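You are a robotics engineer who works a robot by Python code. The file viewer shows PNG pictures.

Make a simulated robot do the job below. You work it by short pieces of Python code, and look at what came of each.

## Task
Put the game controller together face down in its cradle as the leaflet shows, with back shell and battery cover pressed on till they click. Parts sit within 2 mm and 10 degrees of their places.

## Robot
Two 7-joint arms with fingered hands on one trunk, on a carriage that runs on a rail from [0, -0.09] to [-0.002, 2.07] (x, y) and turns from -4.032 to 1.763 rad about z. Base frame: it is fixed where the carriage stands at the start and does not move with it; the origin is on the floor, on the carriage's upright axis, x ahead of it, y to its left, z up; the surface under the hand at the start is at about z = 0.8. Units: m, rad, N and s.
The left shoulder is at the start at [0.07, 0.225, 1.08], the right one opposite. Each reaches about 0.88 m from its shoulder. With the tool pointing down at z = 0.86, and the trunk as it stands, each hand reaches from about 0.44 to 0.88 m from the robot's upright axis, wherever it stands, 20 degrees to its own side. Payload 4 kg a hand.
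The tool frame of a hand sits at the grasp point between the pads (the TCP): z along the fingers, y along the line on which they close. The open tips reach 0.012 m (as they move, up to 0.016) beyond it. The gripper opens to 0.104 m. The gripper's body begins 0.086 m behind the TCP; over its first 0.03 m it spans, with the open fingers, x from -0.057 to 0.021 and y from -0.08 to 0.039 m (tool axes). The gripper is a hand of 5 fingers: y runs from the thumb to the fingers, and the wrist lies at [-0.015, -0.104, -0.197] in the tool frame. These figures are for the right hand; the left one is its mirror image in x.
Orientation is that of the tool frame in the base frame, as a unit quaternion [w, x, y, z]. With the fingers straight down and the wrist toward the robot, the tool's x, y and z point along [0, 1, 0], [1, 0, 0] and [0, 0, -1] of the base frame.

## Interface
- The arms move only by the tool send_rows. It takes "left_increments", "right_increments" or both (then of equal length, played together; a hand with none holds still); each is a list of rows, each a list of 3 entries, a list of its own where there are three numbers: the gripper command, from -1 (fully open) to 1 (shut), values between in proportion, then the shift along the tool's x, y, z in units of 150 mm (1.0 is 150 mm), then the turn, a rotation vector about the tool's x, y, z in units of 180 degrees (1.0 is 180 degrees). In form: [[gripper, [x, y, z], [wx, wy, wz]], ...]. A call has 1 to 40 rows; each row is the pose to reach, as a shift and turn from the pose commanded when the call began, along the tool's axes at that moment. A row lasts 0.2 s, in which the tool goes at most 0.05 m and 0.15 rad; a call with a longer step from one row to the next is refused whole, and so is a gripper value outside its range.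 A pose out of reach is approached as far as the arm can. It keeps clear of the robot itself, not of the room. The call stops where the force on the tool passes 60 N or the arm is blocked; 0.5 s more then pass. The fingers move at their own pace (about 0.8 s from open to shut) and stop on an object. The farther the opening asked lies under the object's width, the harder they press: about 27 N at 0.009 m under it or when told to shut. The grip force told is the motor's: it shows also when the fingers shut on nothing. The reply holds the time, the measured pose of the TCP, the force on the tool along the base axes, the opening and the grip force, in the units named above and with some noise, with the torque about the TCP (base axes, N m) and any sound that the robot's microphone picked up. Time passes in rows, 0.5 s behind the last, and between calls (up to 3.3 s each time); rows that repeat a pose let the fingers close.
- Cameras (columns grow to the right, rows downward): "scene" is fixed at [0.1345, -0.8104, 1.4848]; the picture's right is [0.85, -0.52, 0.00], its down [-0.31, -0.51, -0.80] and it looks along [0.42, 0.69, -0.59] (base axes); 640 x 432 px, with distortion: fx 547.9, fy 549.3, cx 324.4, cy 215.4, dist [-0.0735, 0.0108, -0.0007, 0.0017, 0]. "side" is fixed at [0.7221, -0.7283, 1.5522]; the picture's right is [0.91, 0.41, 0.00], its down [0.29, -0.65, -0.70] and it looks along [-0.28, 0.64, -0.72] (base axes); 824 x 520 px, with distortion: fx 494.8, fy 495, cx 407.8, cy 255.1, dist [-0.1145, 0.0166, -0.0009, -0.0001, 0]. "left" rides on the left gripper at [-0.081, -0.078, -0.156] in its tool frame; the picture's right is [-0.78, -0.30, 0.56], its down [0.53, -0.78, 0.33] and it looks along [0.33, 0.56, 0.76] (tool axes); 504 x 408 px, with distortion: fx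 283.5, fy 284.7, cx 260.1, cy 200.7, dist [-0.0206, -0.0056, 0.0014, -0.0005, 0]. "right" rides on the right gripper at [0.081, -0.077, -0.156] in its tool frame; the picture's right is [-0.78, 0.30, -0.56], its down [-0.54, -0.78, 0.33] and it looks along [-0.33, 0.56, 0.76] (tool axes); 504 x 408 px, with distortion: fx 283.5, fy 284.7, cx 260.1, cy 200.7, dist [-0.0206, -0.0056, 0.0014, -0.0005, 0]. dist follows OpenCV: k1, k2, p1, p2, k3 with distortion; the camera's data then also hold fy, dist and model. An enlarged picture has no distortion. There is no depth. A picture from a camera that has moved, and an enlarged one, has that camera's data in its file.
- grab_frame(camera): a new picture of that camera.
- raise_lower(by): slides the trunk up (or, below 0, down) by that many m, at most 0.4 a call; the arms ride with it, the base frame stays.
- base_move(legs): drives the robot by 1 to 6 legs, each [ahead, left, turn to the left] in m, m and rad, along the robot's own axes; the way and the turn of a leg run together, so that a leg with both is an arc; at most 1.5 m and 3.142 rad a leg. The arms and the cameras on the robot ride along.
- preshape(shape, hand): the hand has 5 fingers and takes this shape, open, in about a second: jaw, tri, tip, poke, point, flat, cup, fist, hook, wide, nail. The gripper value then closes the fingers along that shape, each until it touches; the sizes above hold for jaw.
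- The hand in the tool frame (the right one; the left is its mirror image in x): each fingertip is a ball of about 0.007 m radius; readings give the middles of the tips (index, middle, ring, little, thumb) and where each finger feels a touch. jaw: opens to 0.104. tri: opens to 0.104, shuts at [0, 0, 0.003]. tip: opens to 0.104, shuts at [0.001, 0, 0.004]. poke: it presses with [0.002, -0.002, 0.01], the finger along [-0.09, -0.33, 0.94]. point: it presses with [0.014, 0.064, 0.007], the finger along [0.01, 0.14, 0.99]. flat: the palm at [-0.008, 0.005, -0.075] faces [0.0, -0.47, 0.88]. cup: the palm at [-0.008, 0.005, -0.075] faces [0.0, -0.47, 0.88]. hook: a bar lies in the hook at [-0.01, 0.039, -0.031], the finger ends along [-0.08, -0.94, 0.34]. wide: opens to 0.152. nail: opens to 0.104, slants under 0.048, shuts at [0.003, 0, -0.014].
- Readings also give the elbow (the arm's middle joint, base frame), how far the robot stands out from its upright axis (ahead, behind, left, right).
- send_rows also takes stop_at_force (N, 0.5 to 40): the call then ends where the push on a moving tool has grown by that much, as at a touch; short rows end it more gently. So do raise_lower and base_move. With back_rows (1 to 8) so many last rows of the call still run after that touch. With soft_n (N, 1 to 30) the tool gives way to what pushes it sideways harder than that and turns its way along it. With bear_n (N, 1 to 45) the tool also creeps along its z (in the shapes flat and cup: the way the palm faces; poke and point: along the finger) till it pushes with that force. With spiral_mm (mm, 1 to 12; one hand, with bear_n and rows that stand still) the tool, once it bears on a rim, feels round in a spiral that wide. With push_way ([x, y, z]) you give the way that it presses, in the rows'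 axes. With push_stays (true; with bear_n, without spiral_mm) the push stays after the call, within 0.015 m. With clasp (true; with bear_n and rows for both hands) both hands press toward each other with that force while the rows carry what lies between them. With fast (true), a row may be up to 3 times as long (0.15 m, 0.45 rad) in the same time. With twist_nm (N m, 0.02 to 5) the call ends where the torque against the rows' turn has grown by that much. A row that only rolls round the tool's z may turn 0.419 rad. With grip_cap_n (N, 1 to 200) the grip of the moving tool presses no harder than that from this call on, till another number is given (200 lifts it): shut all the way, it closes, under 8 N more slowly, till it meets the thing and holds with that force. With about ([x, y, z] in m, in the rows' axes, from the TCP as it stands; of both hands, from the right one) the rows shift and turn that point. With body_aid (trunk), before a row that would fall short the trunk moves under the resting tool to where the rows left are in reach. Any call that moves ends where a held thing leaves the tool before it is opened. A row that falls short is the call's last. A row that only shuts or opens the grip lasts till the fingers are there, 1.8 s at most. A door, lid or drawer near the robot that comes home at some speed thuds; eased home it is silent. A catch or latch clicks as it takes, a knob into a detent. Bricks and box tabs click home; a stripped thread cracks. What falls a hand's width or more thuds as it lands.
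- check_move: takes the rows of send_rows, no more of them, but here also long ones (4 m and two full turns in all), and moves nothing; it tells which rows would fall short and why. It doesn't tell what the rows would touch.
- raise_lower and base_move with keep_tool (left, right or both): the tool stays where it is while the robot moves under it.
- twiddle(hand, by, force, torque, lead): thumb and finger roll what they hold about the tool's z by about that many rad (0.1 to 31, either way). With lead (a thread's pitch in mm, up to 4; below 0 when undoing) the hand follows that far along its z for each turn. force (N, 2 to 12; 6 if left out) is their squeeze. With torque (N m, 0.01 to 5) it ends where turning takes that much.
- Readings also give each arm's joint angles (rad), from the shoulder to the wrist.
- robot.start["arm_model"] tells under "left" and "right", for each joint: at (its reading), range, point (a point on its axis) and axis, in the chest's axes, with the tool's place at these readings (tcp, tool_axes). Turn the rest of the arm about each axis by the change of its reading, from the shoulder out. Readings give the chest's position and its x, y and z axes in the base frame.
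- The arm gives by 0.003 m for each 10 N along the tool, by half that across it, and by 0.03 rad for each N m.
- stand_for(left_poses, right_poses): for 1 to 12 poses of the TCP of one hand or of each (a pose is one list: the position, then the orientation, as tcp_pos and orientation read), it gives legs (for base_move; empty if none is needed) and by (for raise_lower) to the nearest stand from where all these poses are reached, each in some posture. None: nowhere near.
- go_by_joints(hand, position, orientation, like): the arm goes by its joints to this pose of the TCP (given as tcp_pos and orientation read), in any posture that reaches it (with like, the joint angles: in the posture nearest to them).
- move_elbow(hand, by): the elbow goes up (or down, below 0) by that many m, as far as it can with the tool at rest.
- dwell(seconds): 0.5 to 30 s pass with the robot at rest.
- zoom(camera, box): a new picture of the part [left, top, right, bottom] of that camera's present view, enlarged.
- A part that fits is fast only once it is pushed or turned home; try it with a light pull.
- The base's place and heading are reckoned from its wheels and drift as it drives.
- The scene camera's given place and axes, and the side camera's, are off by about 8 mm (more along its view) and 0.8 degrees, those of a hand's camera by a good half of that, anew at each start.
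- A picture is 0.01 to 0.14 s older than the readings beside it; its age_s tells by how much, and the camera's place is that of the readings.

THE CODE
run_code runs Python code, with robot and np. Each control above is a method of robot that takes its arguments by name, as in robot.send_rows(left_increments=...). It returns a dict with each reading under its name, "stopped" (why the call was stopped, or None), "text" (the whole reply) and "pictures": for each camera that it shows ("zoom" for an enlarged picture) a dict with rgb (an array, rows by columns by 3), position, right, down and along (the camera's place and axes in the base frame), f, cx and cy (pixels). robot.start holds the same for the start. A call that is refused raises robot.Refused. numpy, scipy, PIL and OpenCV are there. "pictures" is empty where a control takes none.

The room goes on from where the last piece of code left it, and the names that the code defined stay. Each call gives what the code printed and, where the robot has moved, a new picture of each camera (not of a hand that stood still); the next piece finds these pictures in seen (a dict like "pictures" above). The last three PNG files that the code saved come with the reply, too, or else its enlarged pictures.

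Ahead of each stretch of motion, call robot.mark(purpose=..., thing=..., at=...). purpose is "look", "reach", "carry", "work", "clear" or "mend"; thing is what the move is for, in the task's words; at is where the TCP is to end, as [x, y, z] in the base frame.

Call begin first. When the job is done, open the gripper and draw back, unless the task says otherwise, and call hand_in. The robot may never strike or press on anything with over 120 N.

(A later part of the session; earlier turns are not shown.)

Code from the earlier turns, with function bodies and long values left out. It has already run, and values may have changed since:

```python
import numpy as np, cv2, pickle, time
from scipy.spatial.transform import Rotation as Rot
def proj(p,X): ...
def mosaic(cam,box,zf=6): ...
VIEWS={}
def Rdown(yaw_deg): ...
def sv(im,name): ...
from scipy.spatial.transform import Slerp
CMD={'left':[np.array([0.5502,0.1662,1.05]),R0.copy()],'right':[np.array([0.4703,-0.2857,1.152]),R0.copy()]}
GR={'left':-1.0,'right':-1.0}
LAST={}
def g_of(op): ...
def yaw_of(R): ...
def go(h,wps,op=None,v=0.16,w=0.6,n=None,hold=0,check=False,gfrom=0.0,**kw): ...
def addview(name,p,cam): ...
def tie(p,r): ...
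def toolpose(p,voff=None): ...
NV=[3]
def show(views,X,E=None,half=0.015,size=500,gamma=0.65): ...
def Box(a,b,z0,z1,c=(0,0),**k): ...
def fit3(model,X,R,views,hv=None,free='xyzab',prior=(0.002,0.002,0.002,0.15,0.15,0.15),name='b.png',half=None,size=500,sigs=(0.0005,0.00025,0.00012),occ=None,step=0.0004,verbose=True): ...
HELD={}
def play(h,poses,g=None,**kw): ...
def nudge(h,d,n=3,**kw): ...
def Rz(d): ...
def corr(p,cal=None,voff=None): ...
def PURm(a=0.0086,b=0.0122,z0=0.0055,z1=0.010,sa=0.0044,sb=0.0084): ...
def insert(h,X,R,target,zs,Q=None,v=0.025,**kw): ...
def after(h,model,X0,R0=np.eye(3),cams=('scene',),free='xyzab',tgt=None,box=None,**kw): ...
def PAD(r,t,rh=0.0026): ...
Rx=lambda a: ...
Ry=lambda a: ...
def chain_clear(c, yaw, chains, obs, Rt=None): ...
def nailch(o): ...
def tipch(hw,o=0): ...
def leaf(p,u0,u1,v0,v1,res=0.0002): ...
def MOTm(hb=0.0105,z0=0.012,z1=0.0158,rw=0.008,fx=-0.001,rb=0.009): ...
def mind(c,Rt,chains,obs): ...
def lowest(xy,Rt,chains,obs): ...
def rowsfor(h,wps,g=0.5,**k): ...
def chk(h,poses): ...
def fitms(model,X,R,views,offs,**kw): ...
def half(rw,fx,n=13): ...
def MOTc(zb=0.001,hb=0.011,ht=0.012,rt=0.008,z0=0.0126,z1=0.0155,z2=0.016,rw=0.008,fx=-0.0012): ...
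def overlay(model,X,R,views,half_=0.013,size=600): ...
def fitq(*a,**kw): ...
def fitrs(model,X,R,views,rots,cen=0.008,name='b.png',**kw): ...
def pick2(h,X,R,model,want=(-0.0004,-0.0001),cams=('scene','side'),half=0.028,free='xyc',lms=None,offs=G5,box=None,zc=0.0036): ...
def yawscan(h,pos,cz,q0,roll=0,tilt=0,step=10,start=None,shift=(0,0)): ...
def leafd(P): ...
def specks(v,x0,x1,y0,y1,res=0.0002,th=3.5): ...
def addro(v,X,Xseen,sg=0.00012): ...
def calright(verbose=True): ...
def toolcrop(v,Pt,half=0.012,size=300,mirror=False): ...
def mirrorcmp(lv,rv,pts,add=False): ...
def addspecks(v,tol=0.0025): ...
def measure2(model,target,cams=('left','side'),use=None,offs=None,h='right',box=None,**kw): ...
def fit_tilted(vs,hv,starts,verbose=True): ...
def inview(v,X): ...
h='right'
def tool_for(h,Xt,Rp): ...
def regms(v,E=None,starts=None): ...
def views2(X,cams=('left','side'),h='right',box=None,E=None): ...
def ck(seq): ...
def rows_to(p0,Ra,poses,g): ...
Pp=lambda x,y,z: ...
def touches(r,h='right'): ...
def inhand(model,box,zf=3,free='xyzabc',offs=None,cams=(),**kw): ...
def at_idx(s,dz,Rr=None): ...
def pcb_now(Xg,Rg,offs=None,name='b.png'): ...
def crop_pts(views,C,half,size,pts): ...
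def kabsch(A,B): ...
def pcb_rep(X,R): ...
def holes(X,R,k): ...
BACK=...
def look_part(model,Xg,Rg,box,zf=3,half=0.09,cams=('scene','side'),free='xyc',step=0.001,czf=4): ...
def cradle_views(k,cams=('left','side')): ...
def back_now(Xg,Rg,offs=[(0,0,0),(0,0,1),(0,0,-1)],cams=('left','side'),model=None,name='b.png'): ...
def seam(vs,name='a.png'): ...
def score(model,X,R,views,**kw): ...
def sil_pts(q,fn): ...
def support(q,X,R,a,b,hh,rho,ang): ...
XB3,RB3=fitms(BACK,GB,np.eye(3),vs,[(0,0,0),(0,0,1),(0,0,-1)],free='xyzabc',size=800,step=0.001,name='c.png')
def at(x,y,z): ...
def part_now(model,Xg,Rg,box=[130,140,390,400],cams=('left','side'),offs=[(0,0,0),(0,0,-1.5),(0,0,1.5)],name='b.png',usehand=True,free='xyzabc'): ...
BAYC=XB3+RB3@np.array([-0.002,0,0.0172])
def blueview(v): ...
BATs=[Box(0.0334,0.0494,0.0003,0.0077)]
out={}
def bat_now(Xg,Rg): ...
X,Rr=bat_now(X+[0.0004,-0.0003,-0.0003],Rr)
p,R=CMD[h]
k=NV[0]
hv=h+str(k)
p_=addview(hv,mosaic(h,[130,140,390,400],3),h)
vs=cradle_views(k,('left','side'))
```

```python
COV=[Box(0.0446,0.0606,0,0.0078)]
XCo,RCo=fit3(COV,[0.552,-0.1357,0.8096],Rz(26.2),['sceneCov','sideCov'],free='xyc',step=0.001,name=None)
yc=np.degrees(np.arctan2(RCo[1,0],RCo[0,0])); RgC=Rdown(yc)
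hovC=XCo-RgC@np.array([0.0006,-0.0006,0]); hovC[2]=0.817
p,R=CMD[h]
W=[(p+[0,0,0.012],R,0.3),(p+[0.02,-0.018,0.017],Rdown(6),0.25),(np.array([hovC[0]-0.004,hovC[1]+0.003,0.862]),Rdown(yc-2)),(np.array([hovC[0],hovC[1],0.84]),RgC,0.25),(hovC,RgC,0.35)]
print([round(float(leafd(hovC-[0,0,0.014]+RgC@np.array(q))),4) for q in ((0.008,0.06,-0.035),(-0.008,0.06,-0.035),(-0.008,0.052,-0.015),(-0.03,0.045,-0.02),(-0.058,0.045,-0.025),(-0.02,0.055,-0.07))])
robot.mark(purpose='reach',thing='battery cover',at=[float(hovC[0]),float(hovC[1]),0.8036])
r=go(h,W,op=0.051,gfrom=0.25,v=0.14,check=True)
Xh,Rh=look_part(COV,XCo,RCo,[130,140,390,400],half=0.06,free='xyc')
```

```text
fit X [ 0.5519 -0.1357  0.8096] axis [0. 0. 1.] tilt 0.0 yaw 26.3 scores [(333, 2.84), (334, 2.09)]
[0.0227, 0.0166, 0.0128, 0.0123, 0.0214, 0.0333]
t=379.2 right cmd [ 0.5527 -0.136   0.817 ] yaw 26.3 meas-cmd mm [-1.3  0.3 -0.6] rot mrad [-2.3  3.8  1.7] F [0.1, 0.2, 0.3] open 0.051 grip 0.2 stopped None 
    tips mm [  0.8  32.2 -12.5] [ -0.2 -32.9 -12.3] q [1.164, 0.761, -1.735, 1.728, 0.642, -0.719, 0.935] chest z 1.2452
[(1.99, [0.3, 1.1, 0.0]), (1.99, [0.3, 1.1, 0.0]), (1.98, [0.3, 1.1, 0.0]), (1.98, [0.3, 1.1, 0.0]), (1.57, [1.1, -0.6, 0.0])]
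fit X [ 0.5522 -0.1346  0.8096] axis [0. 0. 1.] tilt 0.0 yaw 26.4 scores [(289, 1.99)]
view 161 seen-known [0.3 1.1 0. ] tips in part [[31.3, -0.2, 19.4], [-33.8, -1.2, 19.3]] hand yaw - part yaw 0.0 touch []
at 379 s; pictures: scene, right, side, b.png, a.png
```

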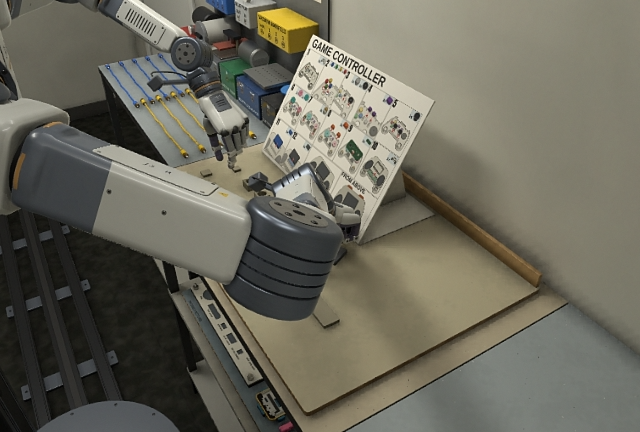

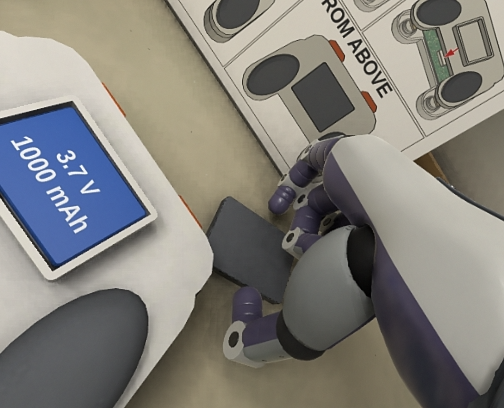

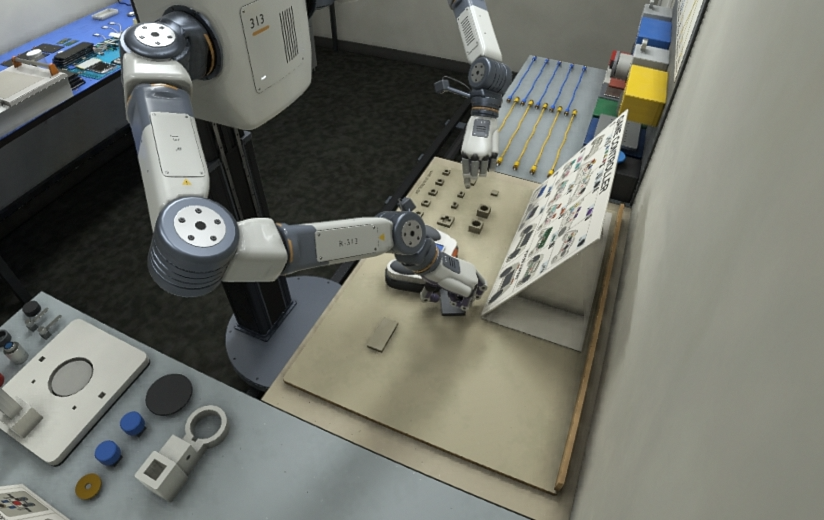

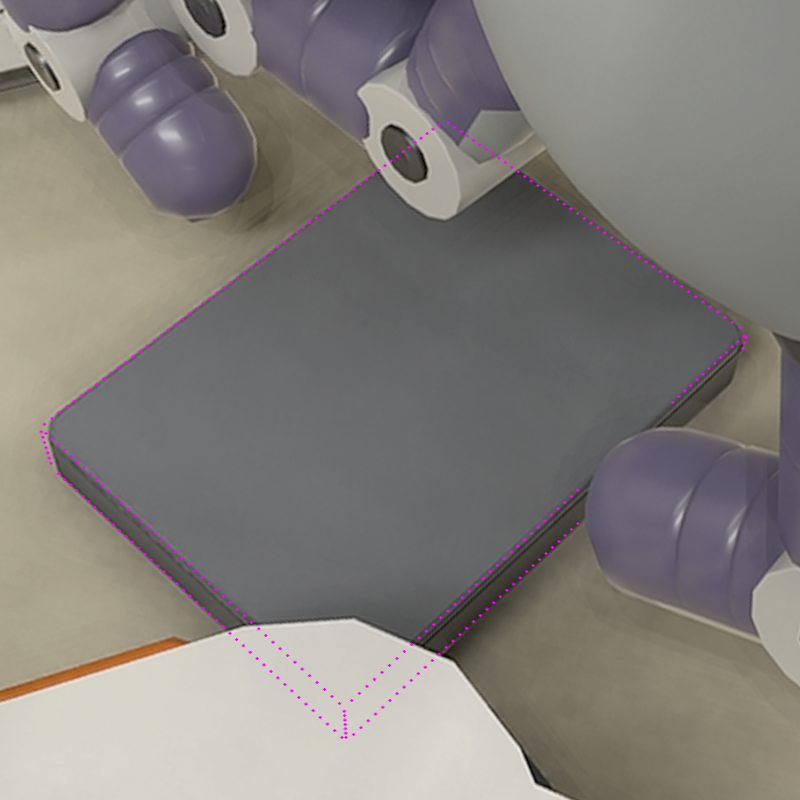

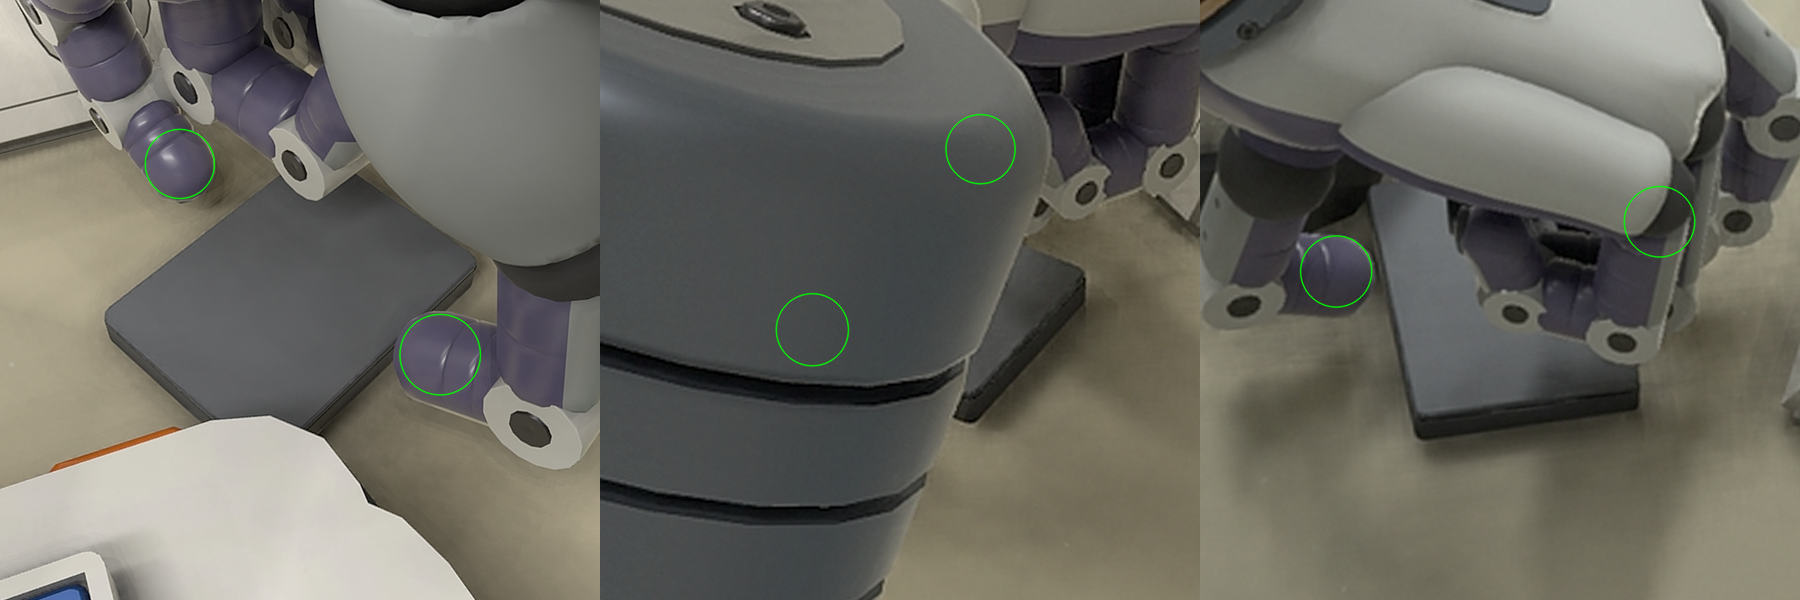

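```python
p,R=CMD[h]; XCo=Xh.copy(); RCo=Rh.copy()
q=p+RCo@np.array([0.0007,0.0004,0])
zs=[0.8145,0.811,0.8082,0.8066,0.8058]
gs=[g_of(o) for o in (0.051,0.051,0.051,0.0475,0.0475)]
r=play(h,[(np.array([q[0],q[1],z]),R) for z in zs],gs)
Xh,Rh=look_part(COV,XCo,RCo,[130,140,390,400],half=0.05,free='xyc',cams=('side',))
```

```text
t=380.7 right cmd [ 0.5532 -0.1353  0.8058] yaw 26.3 meas-cmd mm [-1.   0.7 -0.4] rot mrad [-2.3  3.8 -1.1] F [0.1, -0.2, 0.1] open 0.0485 grip 0.0 stopped None 
    tips mm [  1.6  30.7 -14.4] [  0.8 -30.6 -14.3] q [1.14, 0.745, -1.731, 1.703, 0.62, -0.707, 0.944] chest z 1.2452
[(1.79, [0.7, -0.2, 0.0]), (1.78, [0.7, -0.2, 0.0]), (1.78, [0.7, -0.2, 0.0]), (1.77, [0.7, -0.2, 0.0]), (1.61, [-0.5, 2.0, 0.0])]
fit X [ 0.5529 -0.1348  0.8096] axis [0. 0. 1.] tilt 0.0 yaw 26.4 scores [(267, 1.77)]
view 162 seen-known [ 0.65 -0.25  0.  ] tips in part [[30.4, 2.1, 10.4], [-30.9, 1.4, 10.5]] hand yaw - part yaw -0.1 touch []
at 381 s; pictures: scene, right, side, b.png, a.png
```

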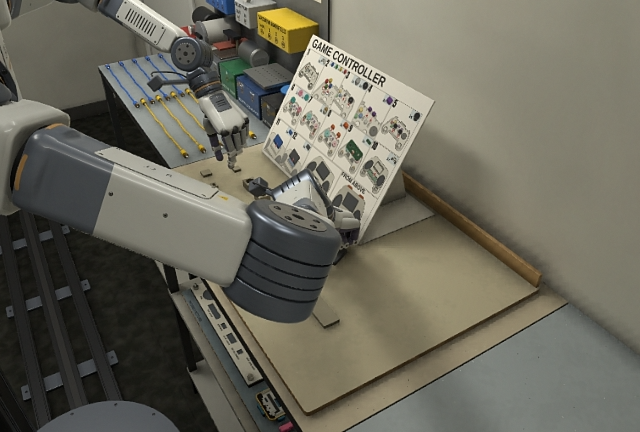

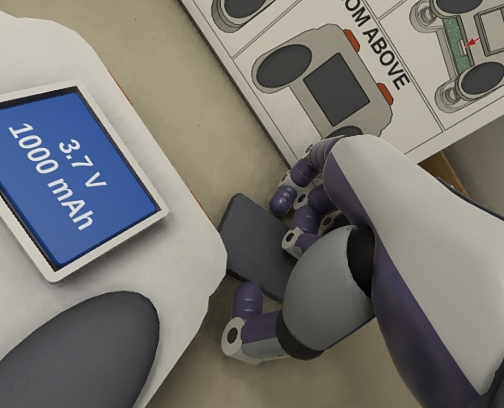

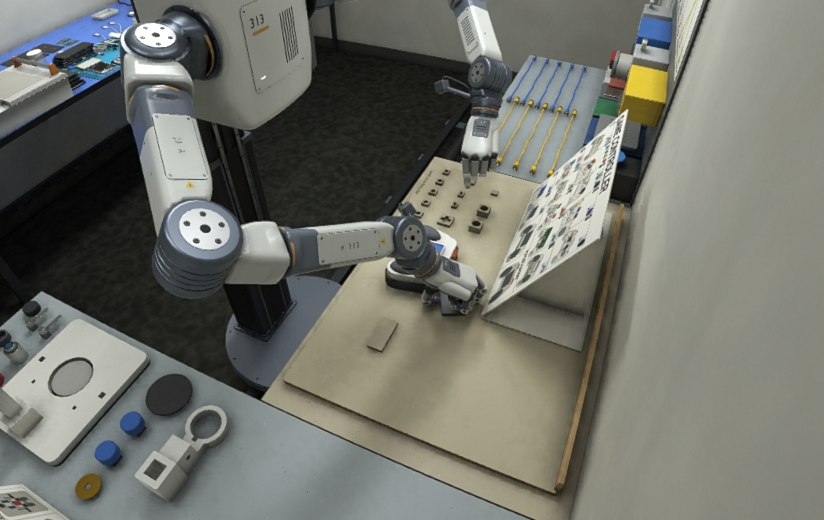

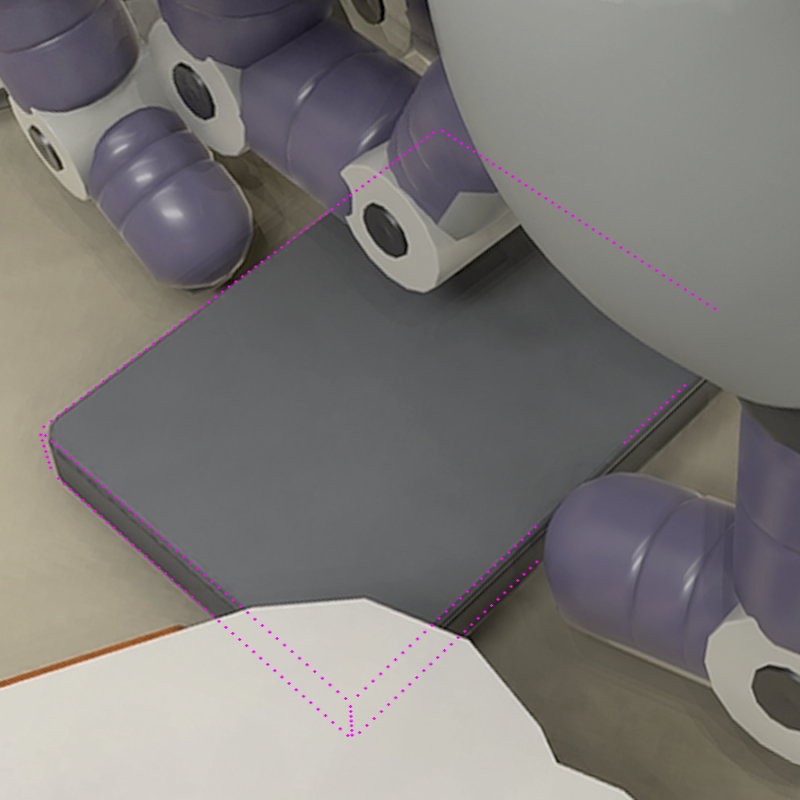

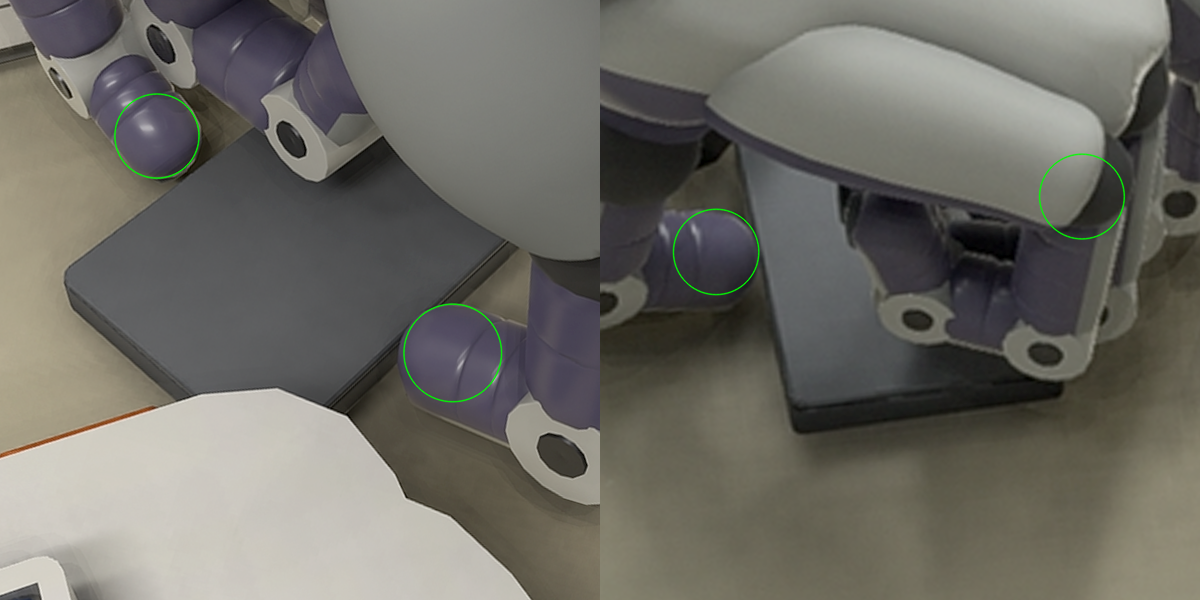

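```python
p,R=CMD[h]; XCo=Xh.copy(); RCo=Rh.copy()
q=p+RCo@np.array([-0.0002,-0.0014,0])
r=play(h,[(q,R)]*7,[GR[h]]*5+[1.0,1.0],bear_n=3.5,grip_cap_n=3.5)
Xh,Rh=look_part(COV,XCo,RCo,[130,140,390,400],half=0.05,free='xyc',cams=('side',))
```

```text
t=382.7 right cmd [ 0.5543 -0.1347  0.8021] yaw 26.3 meas-cmd mm [0. 0. 0.] rot mrad [-1.7  1.1 -1.1] F [1.7, 1.2, 2.9] open 0.043 grip 3.9 stopped None 
    tips mm [  0.9  29.1 -14.4] [  1.1 -29.2 -15.7] q [1.136, 0.745, -1.73, 1.696, 0.616, -0.7, 0.942] chest z 1.2452
    >> left_mean force: [-0.13, -0.09, -0.05] | right_mean force: [0.51, 0.16, 3.23] | right_touch: [[0.0028, 0.0235, -0.0105], -, -, -, [0.0001, -0.0218, -0.0136]]
[(1.89, [1.1, 1.2, 0.0]), (1.88, [1.1, 1.2, 0.0]), (1.88, [1.1, 1.2, 0.0]), (1.45, [2.4, -1.1, 0.0]), (1.3, [-1.3, -0.0, 0.0])]
fit X [ 0.554  -0.1337  0.8096] axis [0. 0. 1.] tilt 0.0 yaw 26.1 scores [(249, 1.88)]
view 163 seen-known [1.15 1.18 0.  ] tips in part [[28.8, -0.1, 7.5], [-29.5, -0.1, 8.8]] hand yaw - part yaw 0.2 touch [[23.2, 1.8, 3.6], [-22.1, -1.1, 6.7]]
at 385 s; pictures: scene, right, side, b.png, a.png
```

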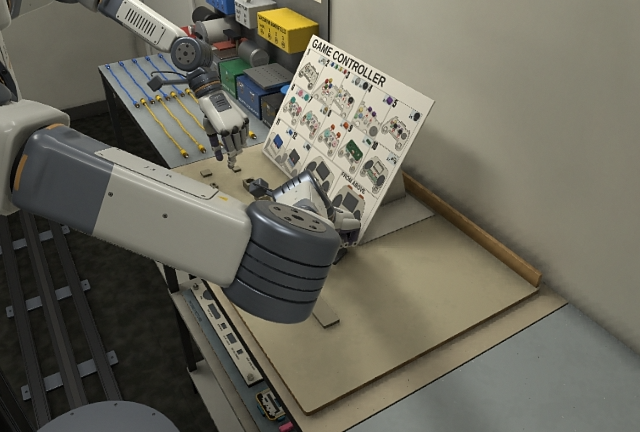

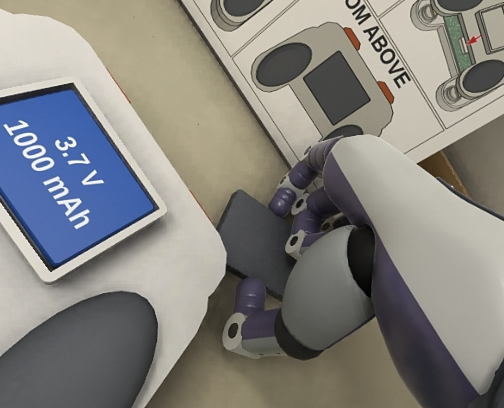

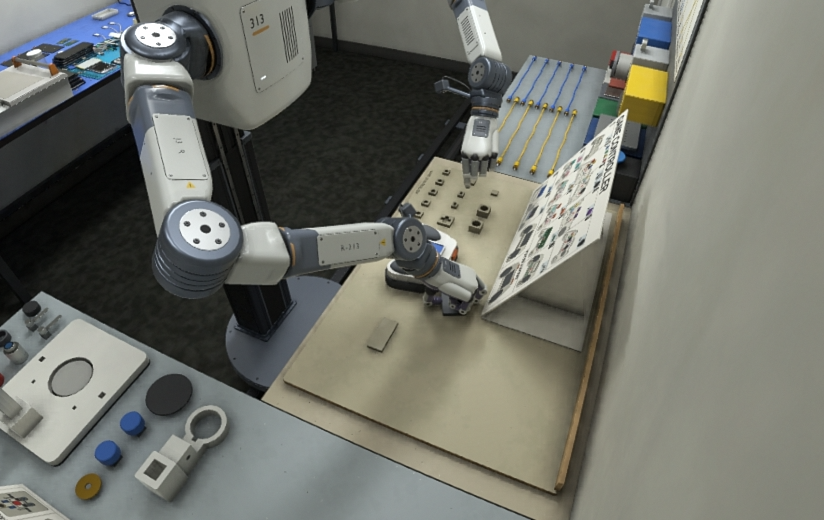

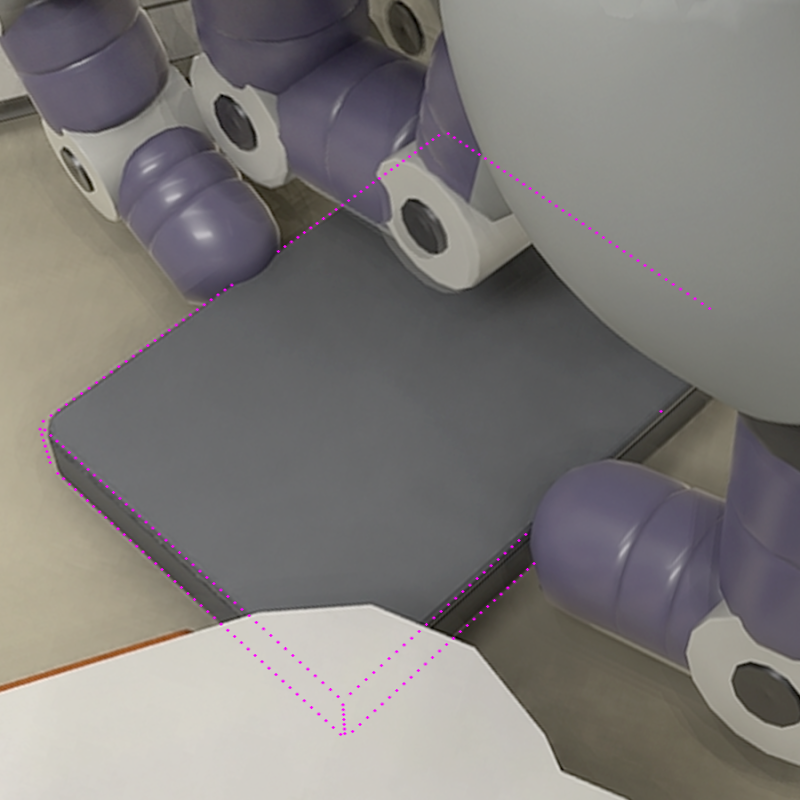

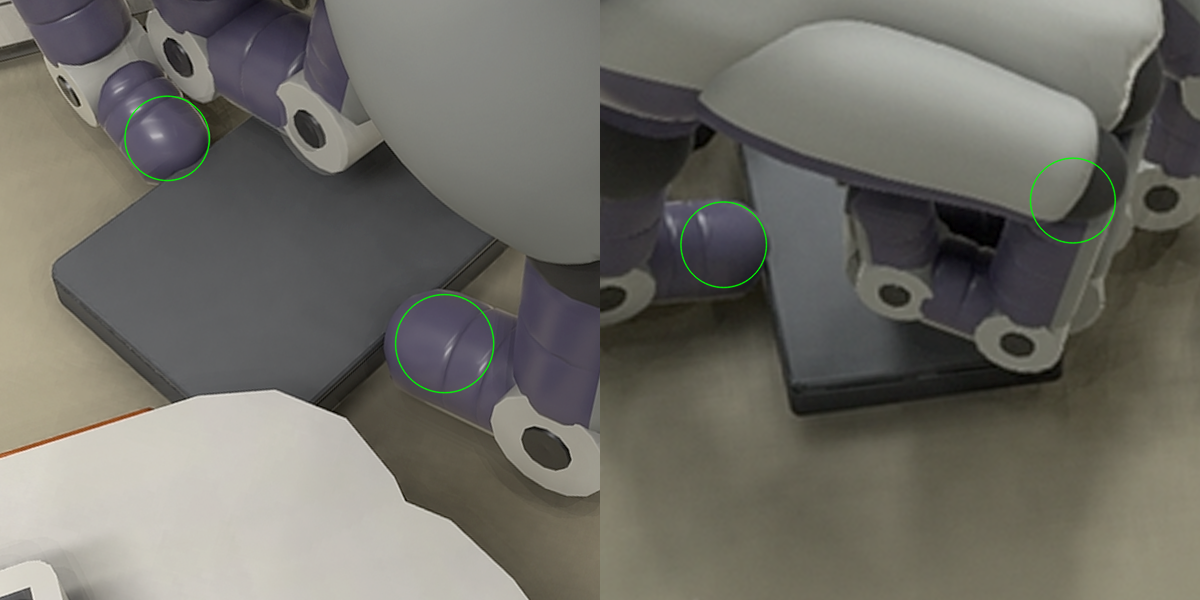

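```python
p,R=CMD[h]; H0=[x.copy() for x in HELD[h]]
pt,Rn=tool_for(h,BAYC+[0,0,-0.005],RB3)
robot.mark(purpose='carry',thing='battery cover',at=[float(x) for x in pt])
r=play(h,[(p+[0,0,0.005],R),(p+[0.0008,-0.0015,0.012],R),(p+[0.0012,-0.003,0.016],R)])
X,Rr=inhand(COV,[130,140,390,400],offs=[(0,0,0),(0,0,-1.5),(0,0,-4)],size=800,step=0.001,cams=('side',))
```

```text
t=386.1 right cmd [ 0.5555 -0.1377  0.8181] yaw 26.3 meas-cmd mm [-2.4 -2.2 -1.3] rot mrad [-2.3  3.8 -1.1] F [-0.4, 0.2, 0.2] open 0.0423 grip 3.3 stopped None 
    tips mm [  0.8  28.2 -13.8] [  1.1 -29.2 -15.7] q [1.164, 0.766, -1.726, 1.726, 0.653, -0.719, 0.922] chest z 1.2452
    >> right_touch: [[0.0012, 0.0238, -0.0138], -, -, -, [0.0007, -0.0221, -0.0136]]
[(1.72, [-0.1, -0.1, -1.0]), (1.69, [0.6, -0.2, -1.2]), (1.61, [0.9, -0.2, -2.2])]
fit X [ 0.5532 -0.1386  0.8234] axis [-0.011 -0.015  1.   ] tilt 1.1 yaw 26.5 scores [(245, 2.31), (293, 1.23)]
in tool [ 1.05  0.09 -5.94] change [-0.05 -0.2   0.97] turn deg (tool axes) [-1.15  0.41 -0.36]
pose [ 0.5532 -0.1386  0.8234] [26.5 -1.   0.5] tips in part [[ 28.3  -0.3   7.3]
 [-29.1   0.2  10.3]] touch [array([23.9,  0.2,  7.4]), array([-22. ,  -0.2,   8.1])]
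at 386 s; pictures: scene, right, side, b.png
```

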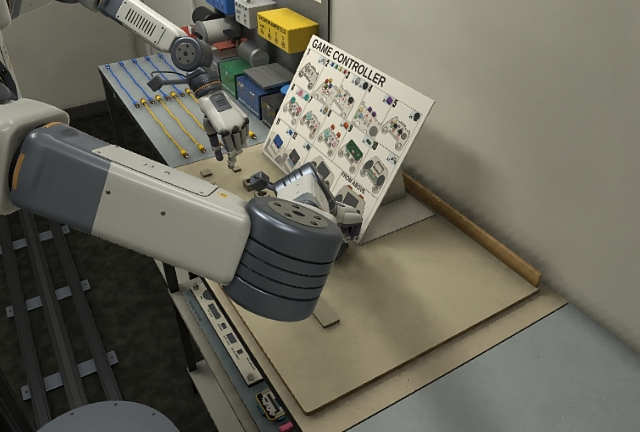

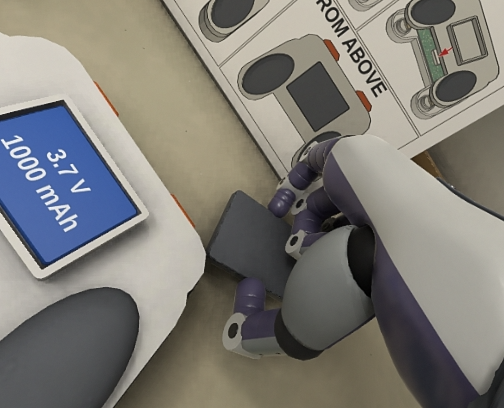

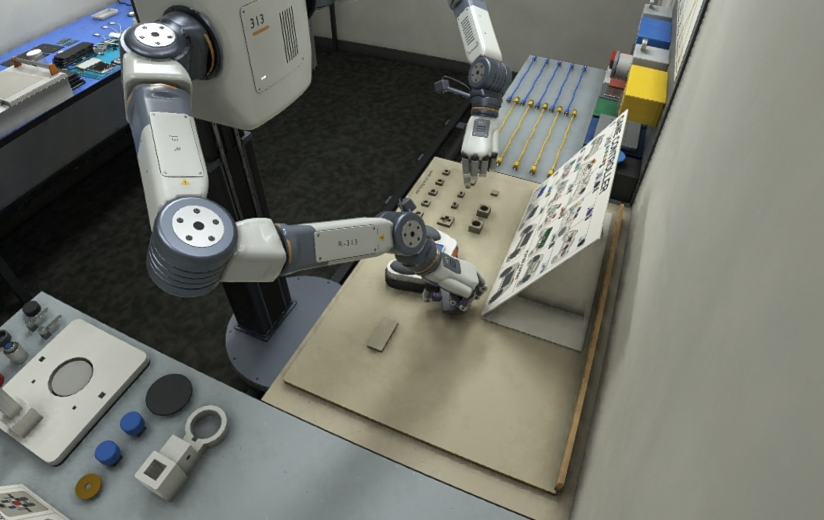

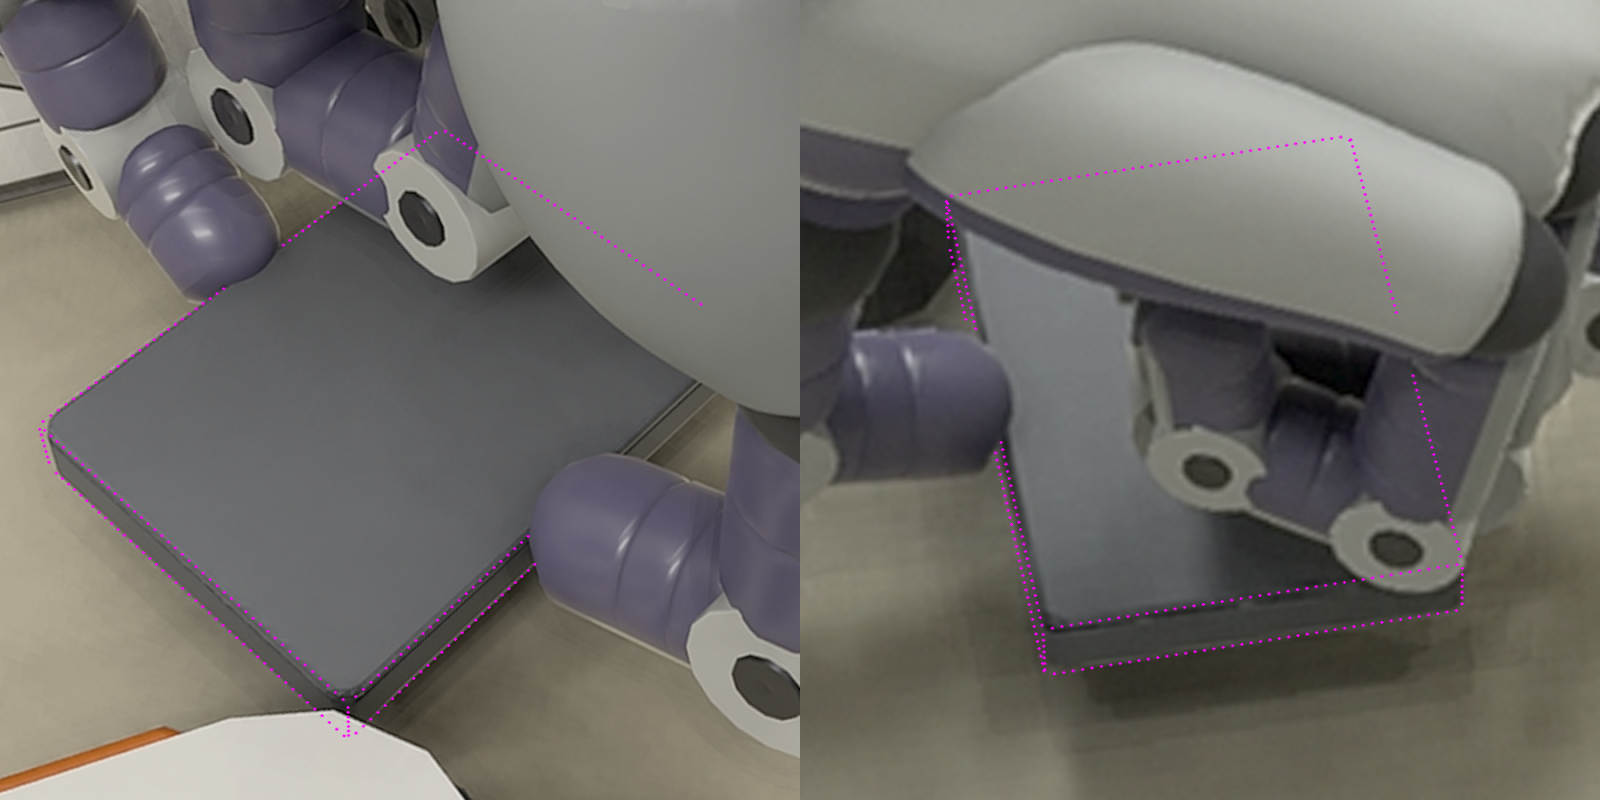

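```python
def toolcrop(v,half=0.045,size=900):
    p_=VIEWS[v]; t,Rt=toolpose(p_); q=corr(p_); C=t+Rt@np.array([0,0,-0.01]); a=C-q['position']; d=np.linalg.norm(a); a/=d; rr=np.cross(a,-Rt[:,2]); rr/=np.linalg.norm(rr); dn=np.cross(a,rr); f=size/2/half*d
    vv,uu=np.mgrid[0:size,0:size]; D=(uu.ravel()[:,None]-size/2)/f*rr+(vv.ravel()[:,None]-size/2)/f*dn+a
    uv=proj(q,q['position']+D).reshape(size,size,2).astype(np.float32); return cv2.remap(q['rgb'],uv[...,0],uv[...,1],cv2.INTER_CUBIC)
def cmp2(v1,v2,name='a.png'):
    A=cv2.cvtColor(toolcrop(v1),cv2.COLOR_RGB2GRAY).astype(np.float32); B=cv2.cvtColor(toolcrop(v2),cv2.COLOR_RGB2GRAY).astype(np.float32)
    A=(A/200)**0.7*255; B=(B/200)**0.7*255
    sv(cv2.resize(np.stack([A,B,B],-1).clip(0,255).astype(np.uint8),None,fx=1.5,fy=1.5),name)
cmp2('right163','right164')
```

```text
at 386 s; pictures: a.png
```

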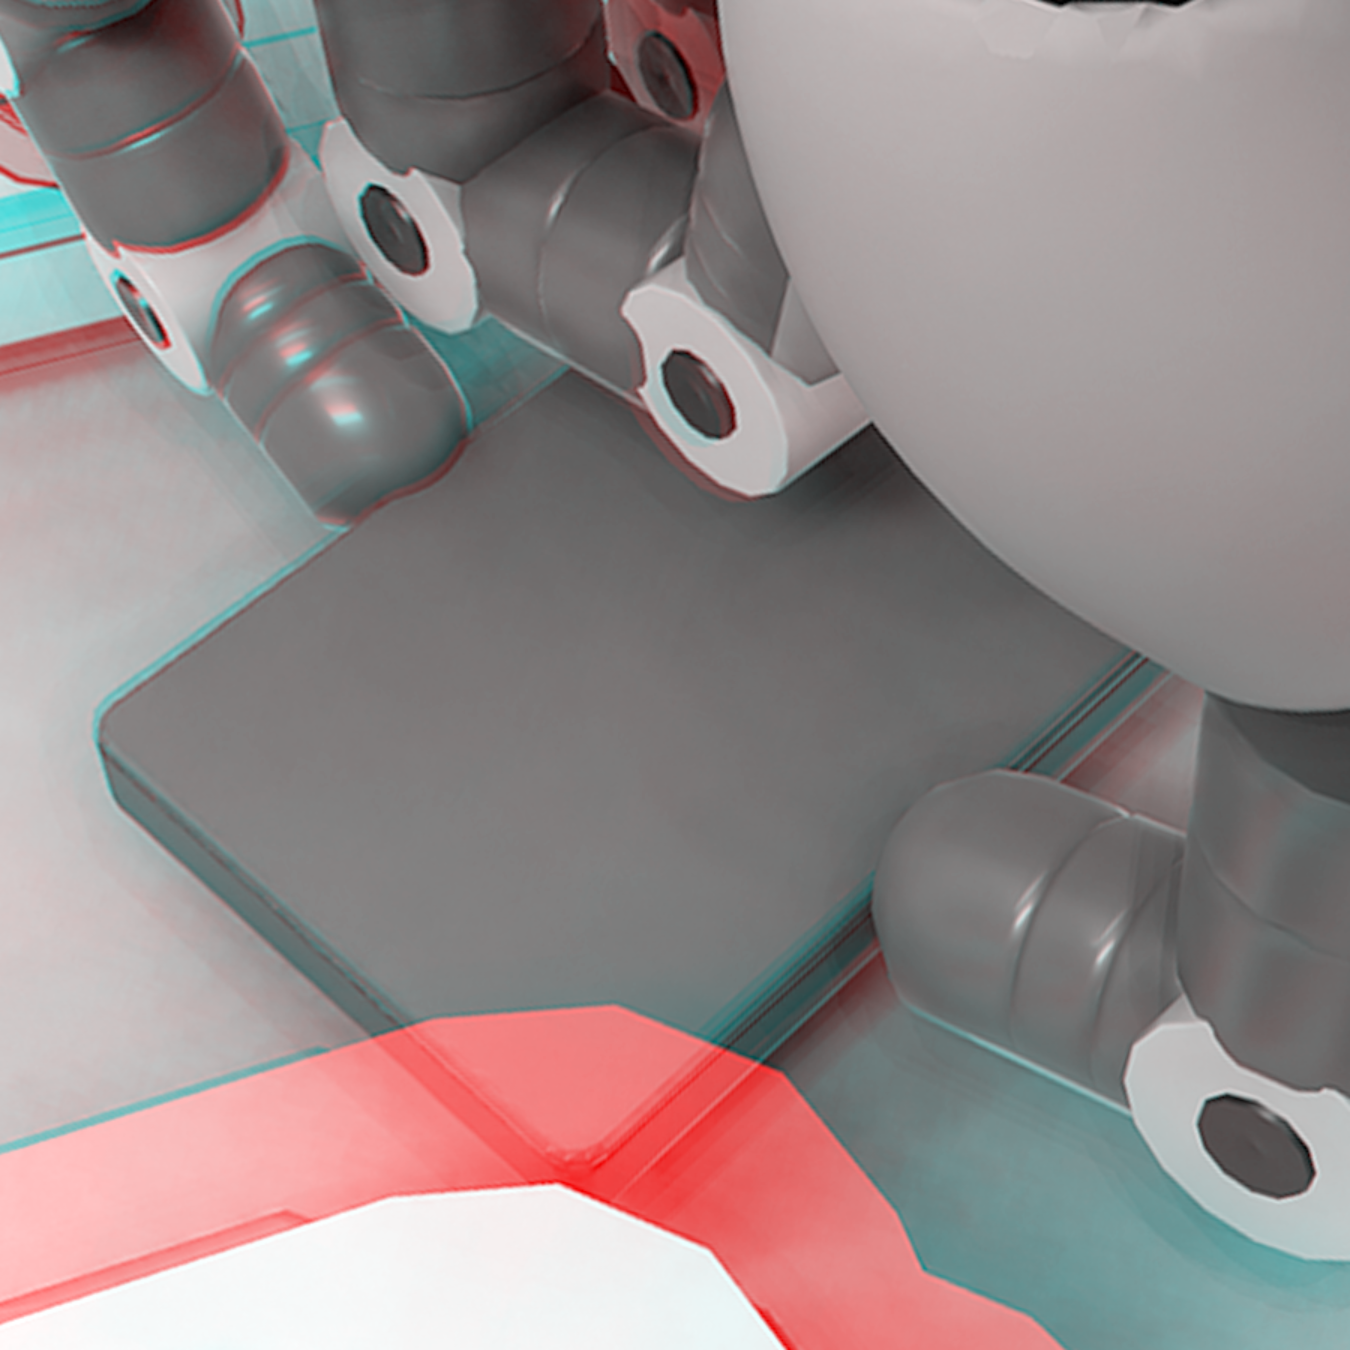

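```python
p,R=CMD[h]
HELD[h]=(HELD[h][0]*0.6+H0[0]*0.4, Slerp([0,1],Rot.from_matrix([H0[1],HELD[h][1]]))(0.5).as_matrix())
pt,Rn=tool_for(h,BAYC+[0,0,0.004],RB3); print(pt,yaw_of(Rn),Rot.from_matrix(Rdown(yaw_of(Rn)).T@Rn).as_rotvec(degrees=True))
y1=yaw_of(Rn); Rn=Rdown(y1)
W=[(np.array([p[0],p[1]-0.001,0.846]),R),(np.array([p[0]-0.010,p[1]+0.008,0.8625]),Rdown(22)),(np.array([pt[0]+0.008,pt[1]-0.008,0.8635]),Rdown(y1+2)),(pt,Rn,0.45)]
r=go(h,W,v=0.11,hold=1)
X,Rr,vs=part_now(COV,None,None)
cmp2('right164',vs[0])
```

```text
[ 0.4778 -0.0647  0.8545] 0.24098577096528456 [ 0.5512 -0.4126 -0.002 ]
t=388.5 right cmd [ 0.4778 -0.0647  0.8545] yaw 0.2 meas-cmd mm [-2.4 -1.5 -0.8] rot mrad [ 1.4  1.4 -1.4] F [-0.1, -0.4, -0.1] open 0.0418 grip 3.6 stopped None 
    tips mm [  0.8  28.2 -13.8] [  1.1 -29.2 -15.7] q [1.07, 0.581, -1.649, 2.016, 0.384, -1.414, 1.578] chest z 1.2457
    >> right_touch: [[0.0006, 0.0226, -0.014], -, -, -, [0.0012, -0.0214, -0.0128]]
hand view shift mm [-0.36  0.41  0.19]
[(2.02, [0.1, -0.1, -0.9]), (2.02, [0.2, -0.1, -0.9]), (2.02, [0.1, -0.1, -0.9])]
fit X [ 0.4763 -0.0655  0.8593] axis [-0.024  0.005  1.   ] tilt 1.4 yaw 0.1 scores [(244, 2.39), (258, 2.22), (286, 1.52)]
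part - bay top mm [-1.77 -1.91  2.39] xyz deg [-0.22 -1.34 -0.13]
tips in part [[28.1, -0.1, 7.7], [-29.2, -0.0, 11.0]]
at 389 s; pictures: scene, right, side, c.png, b.png, a.png
```

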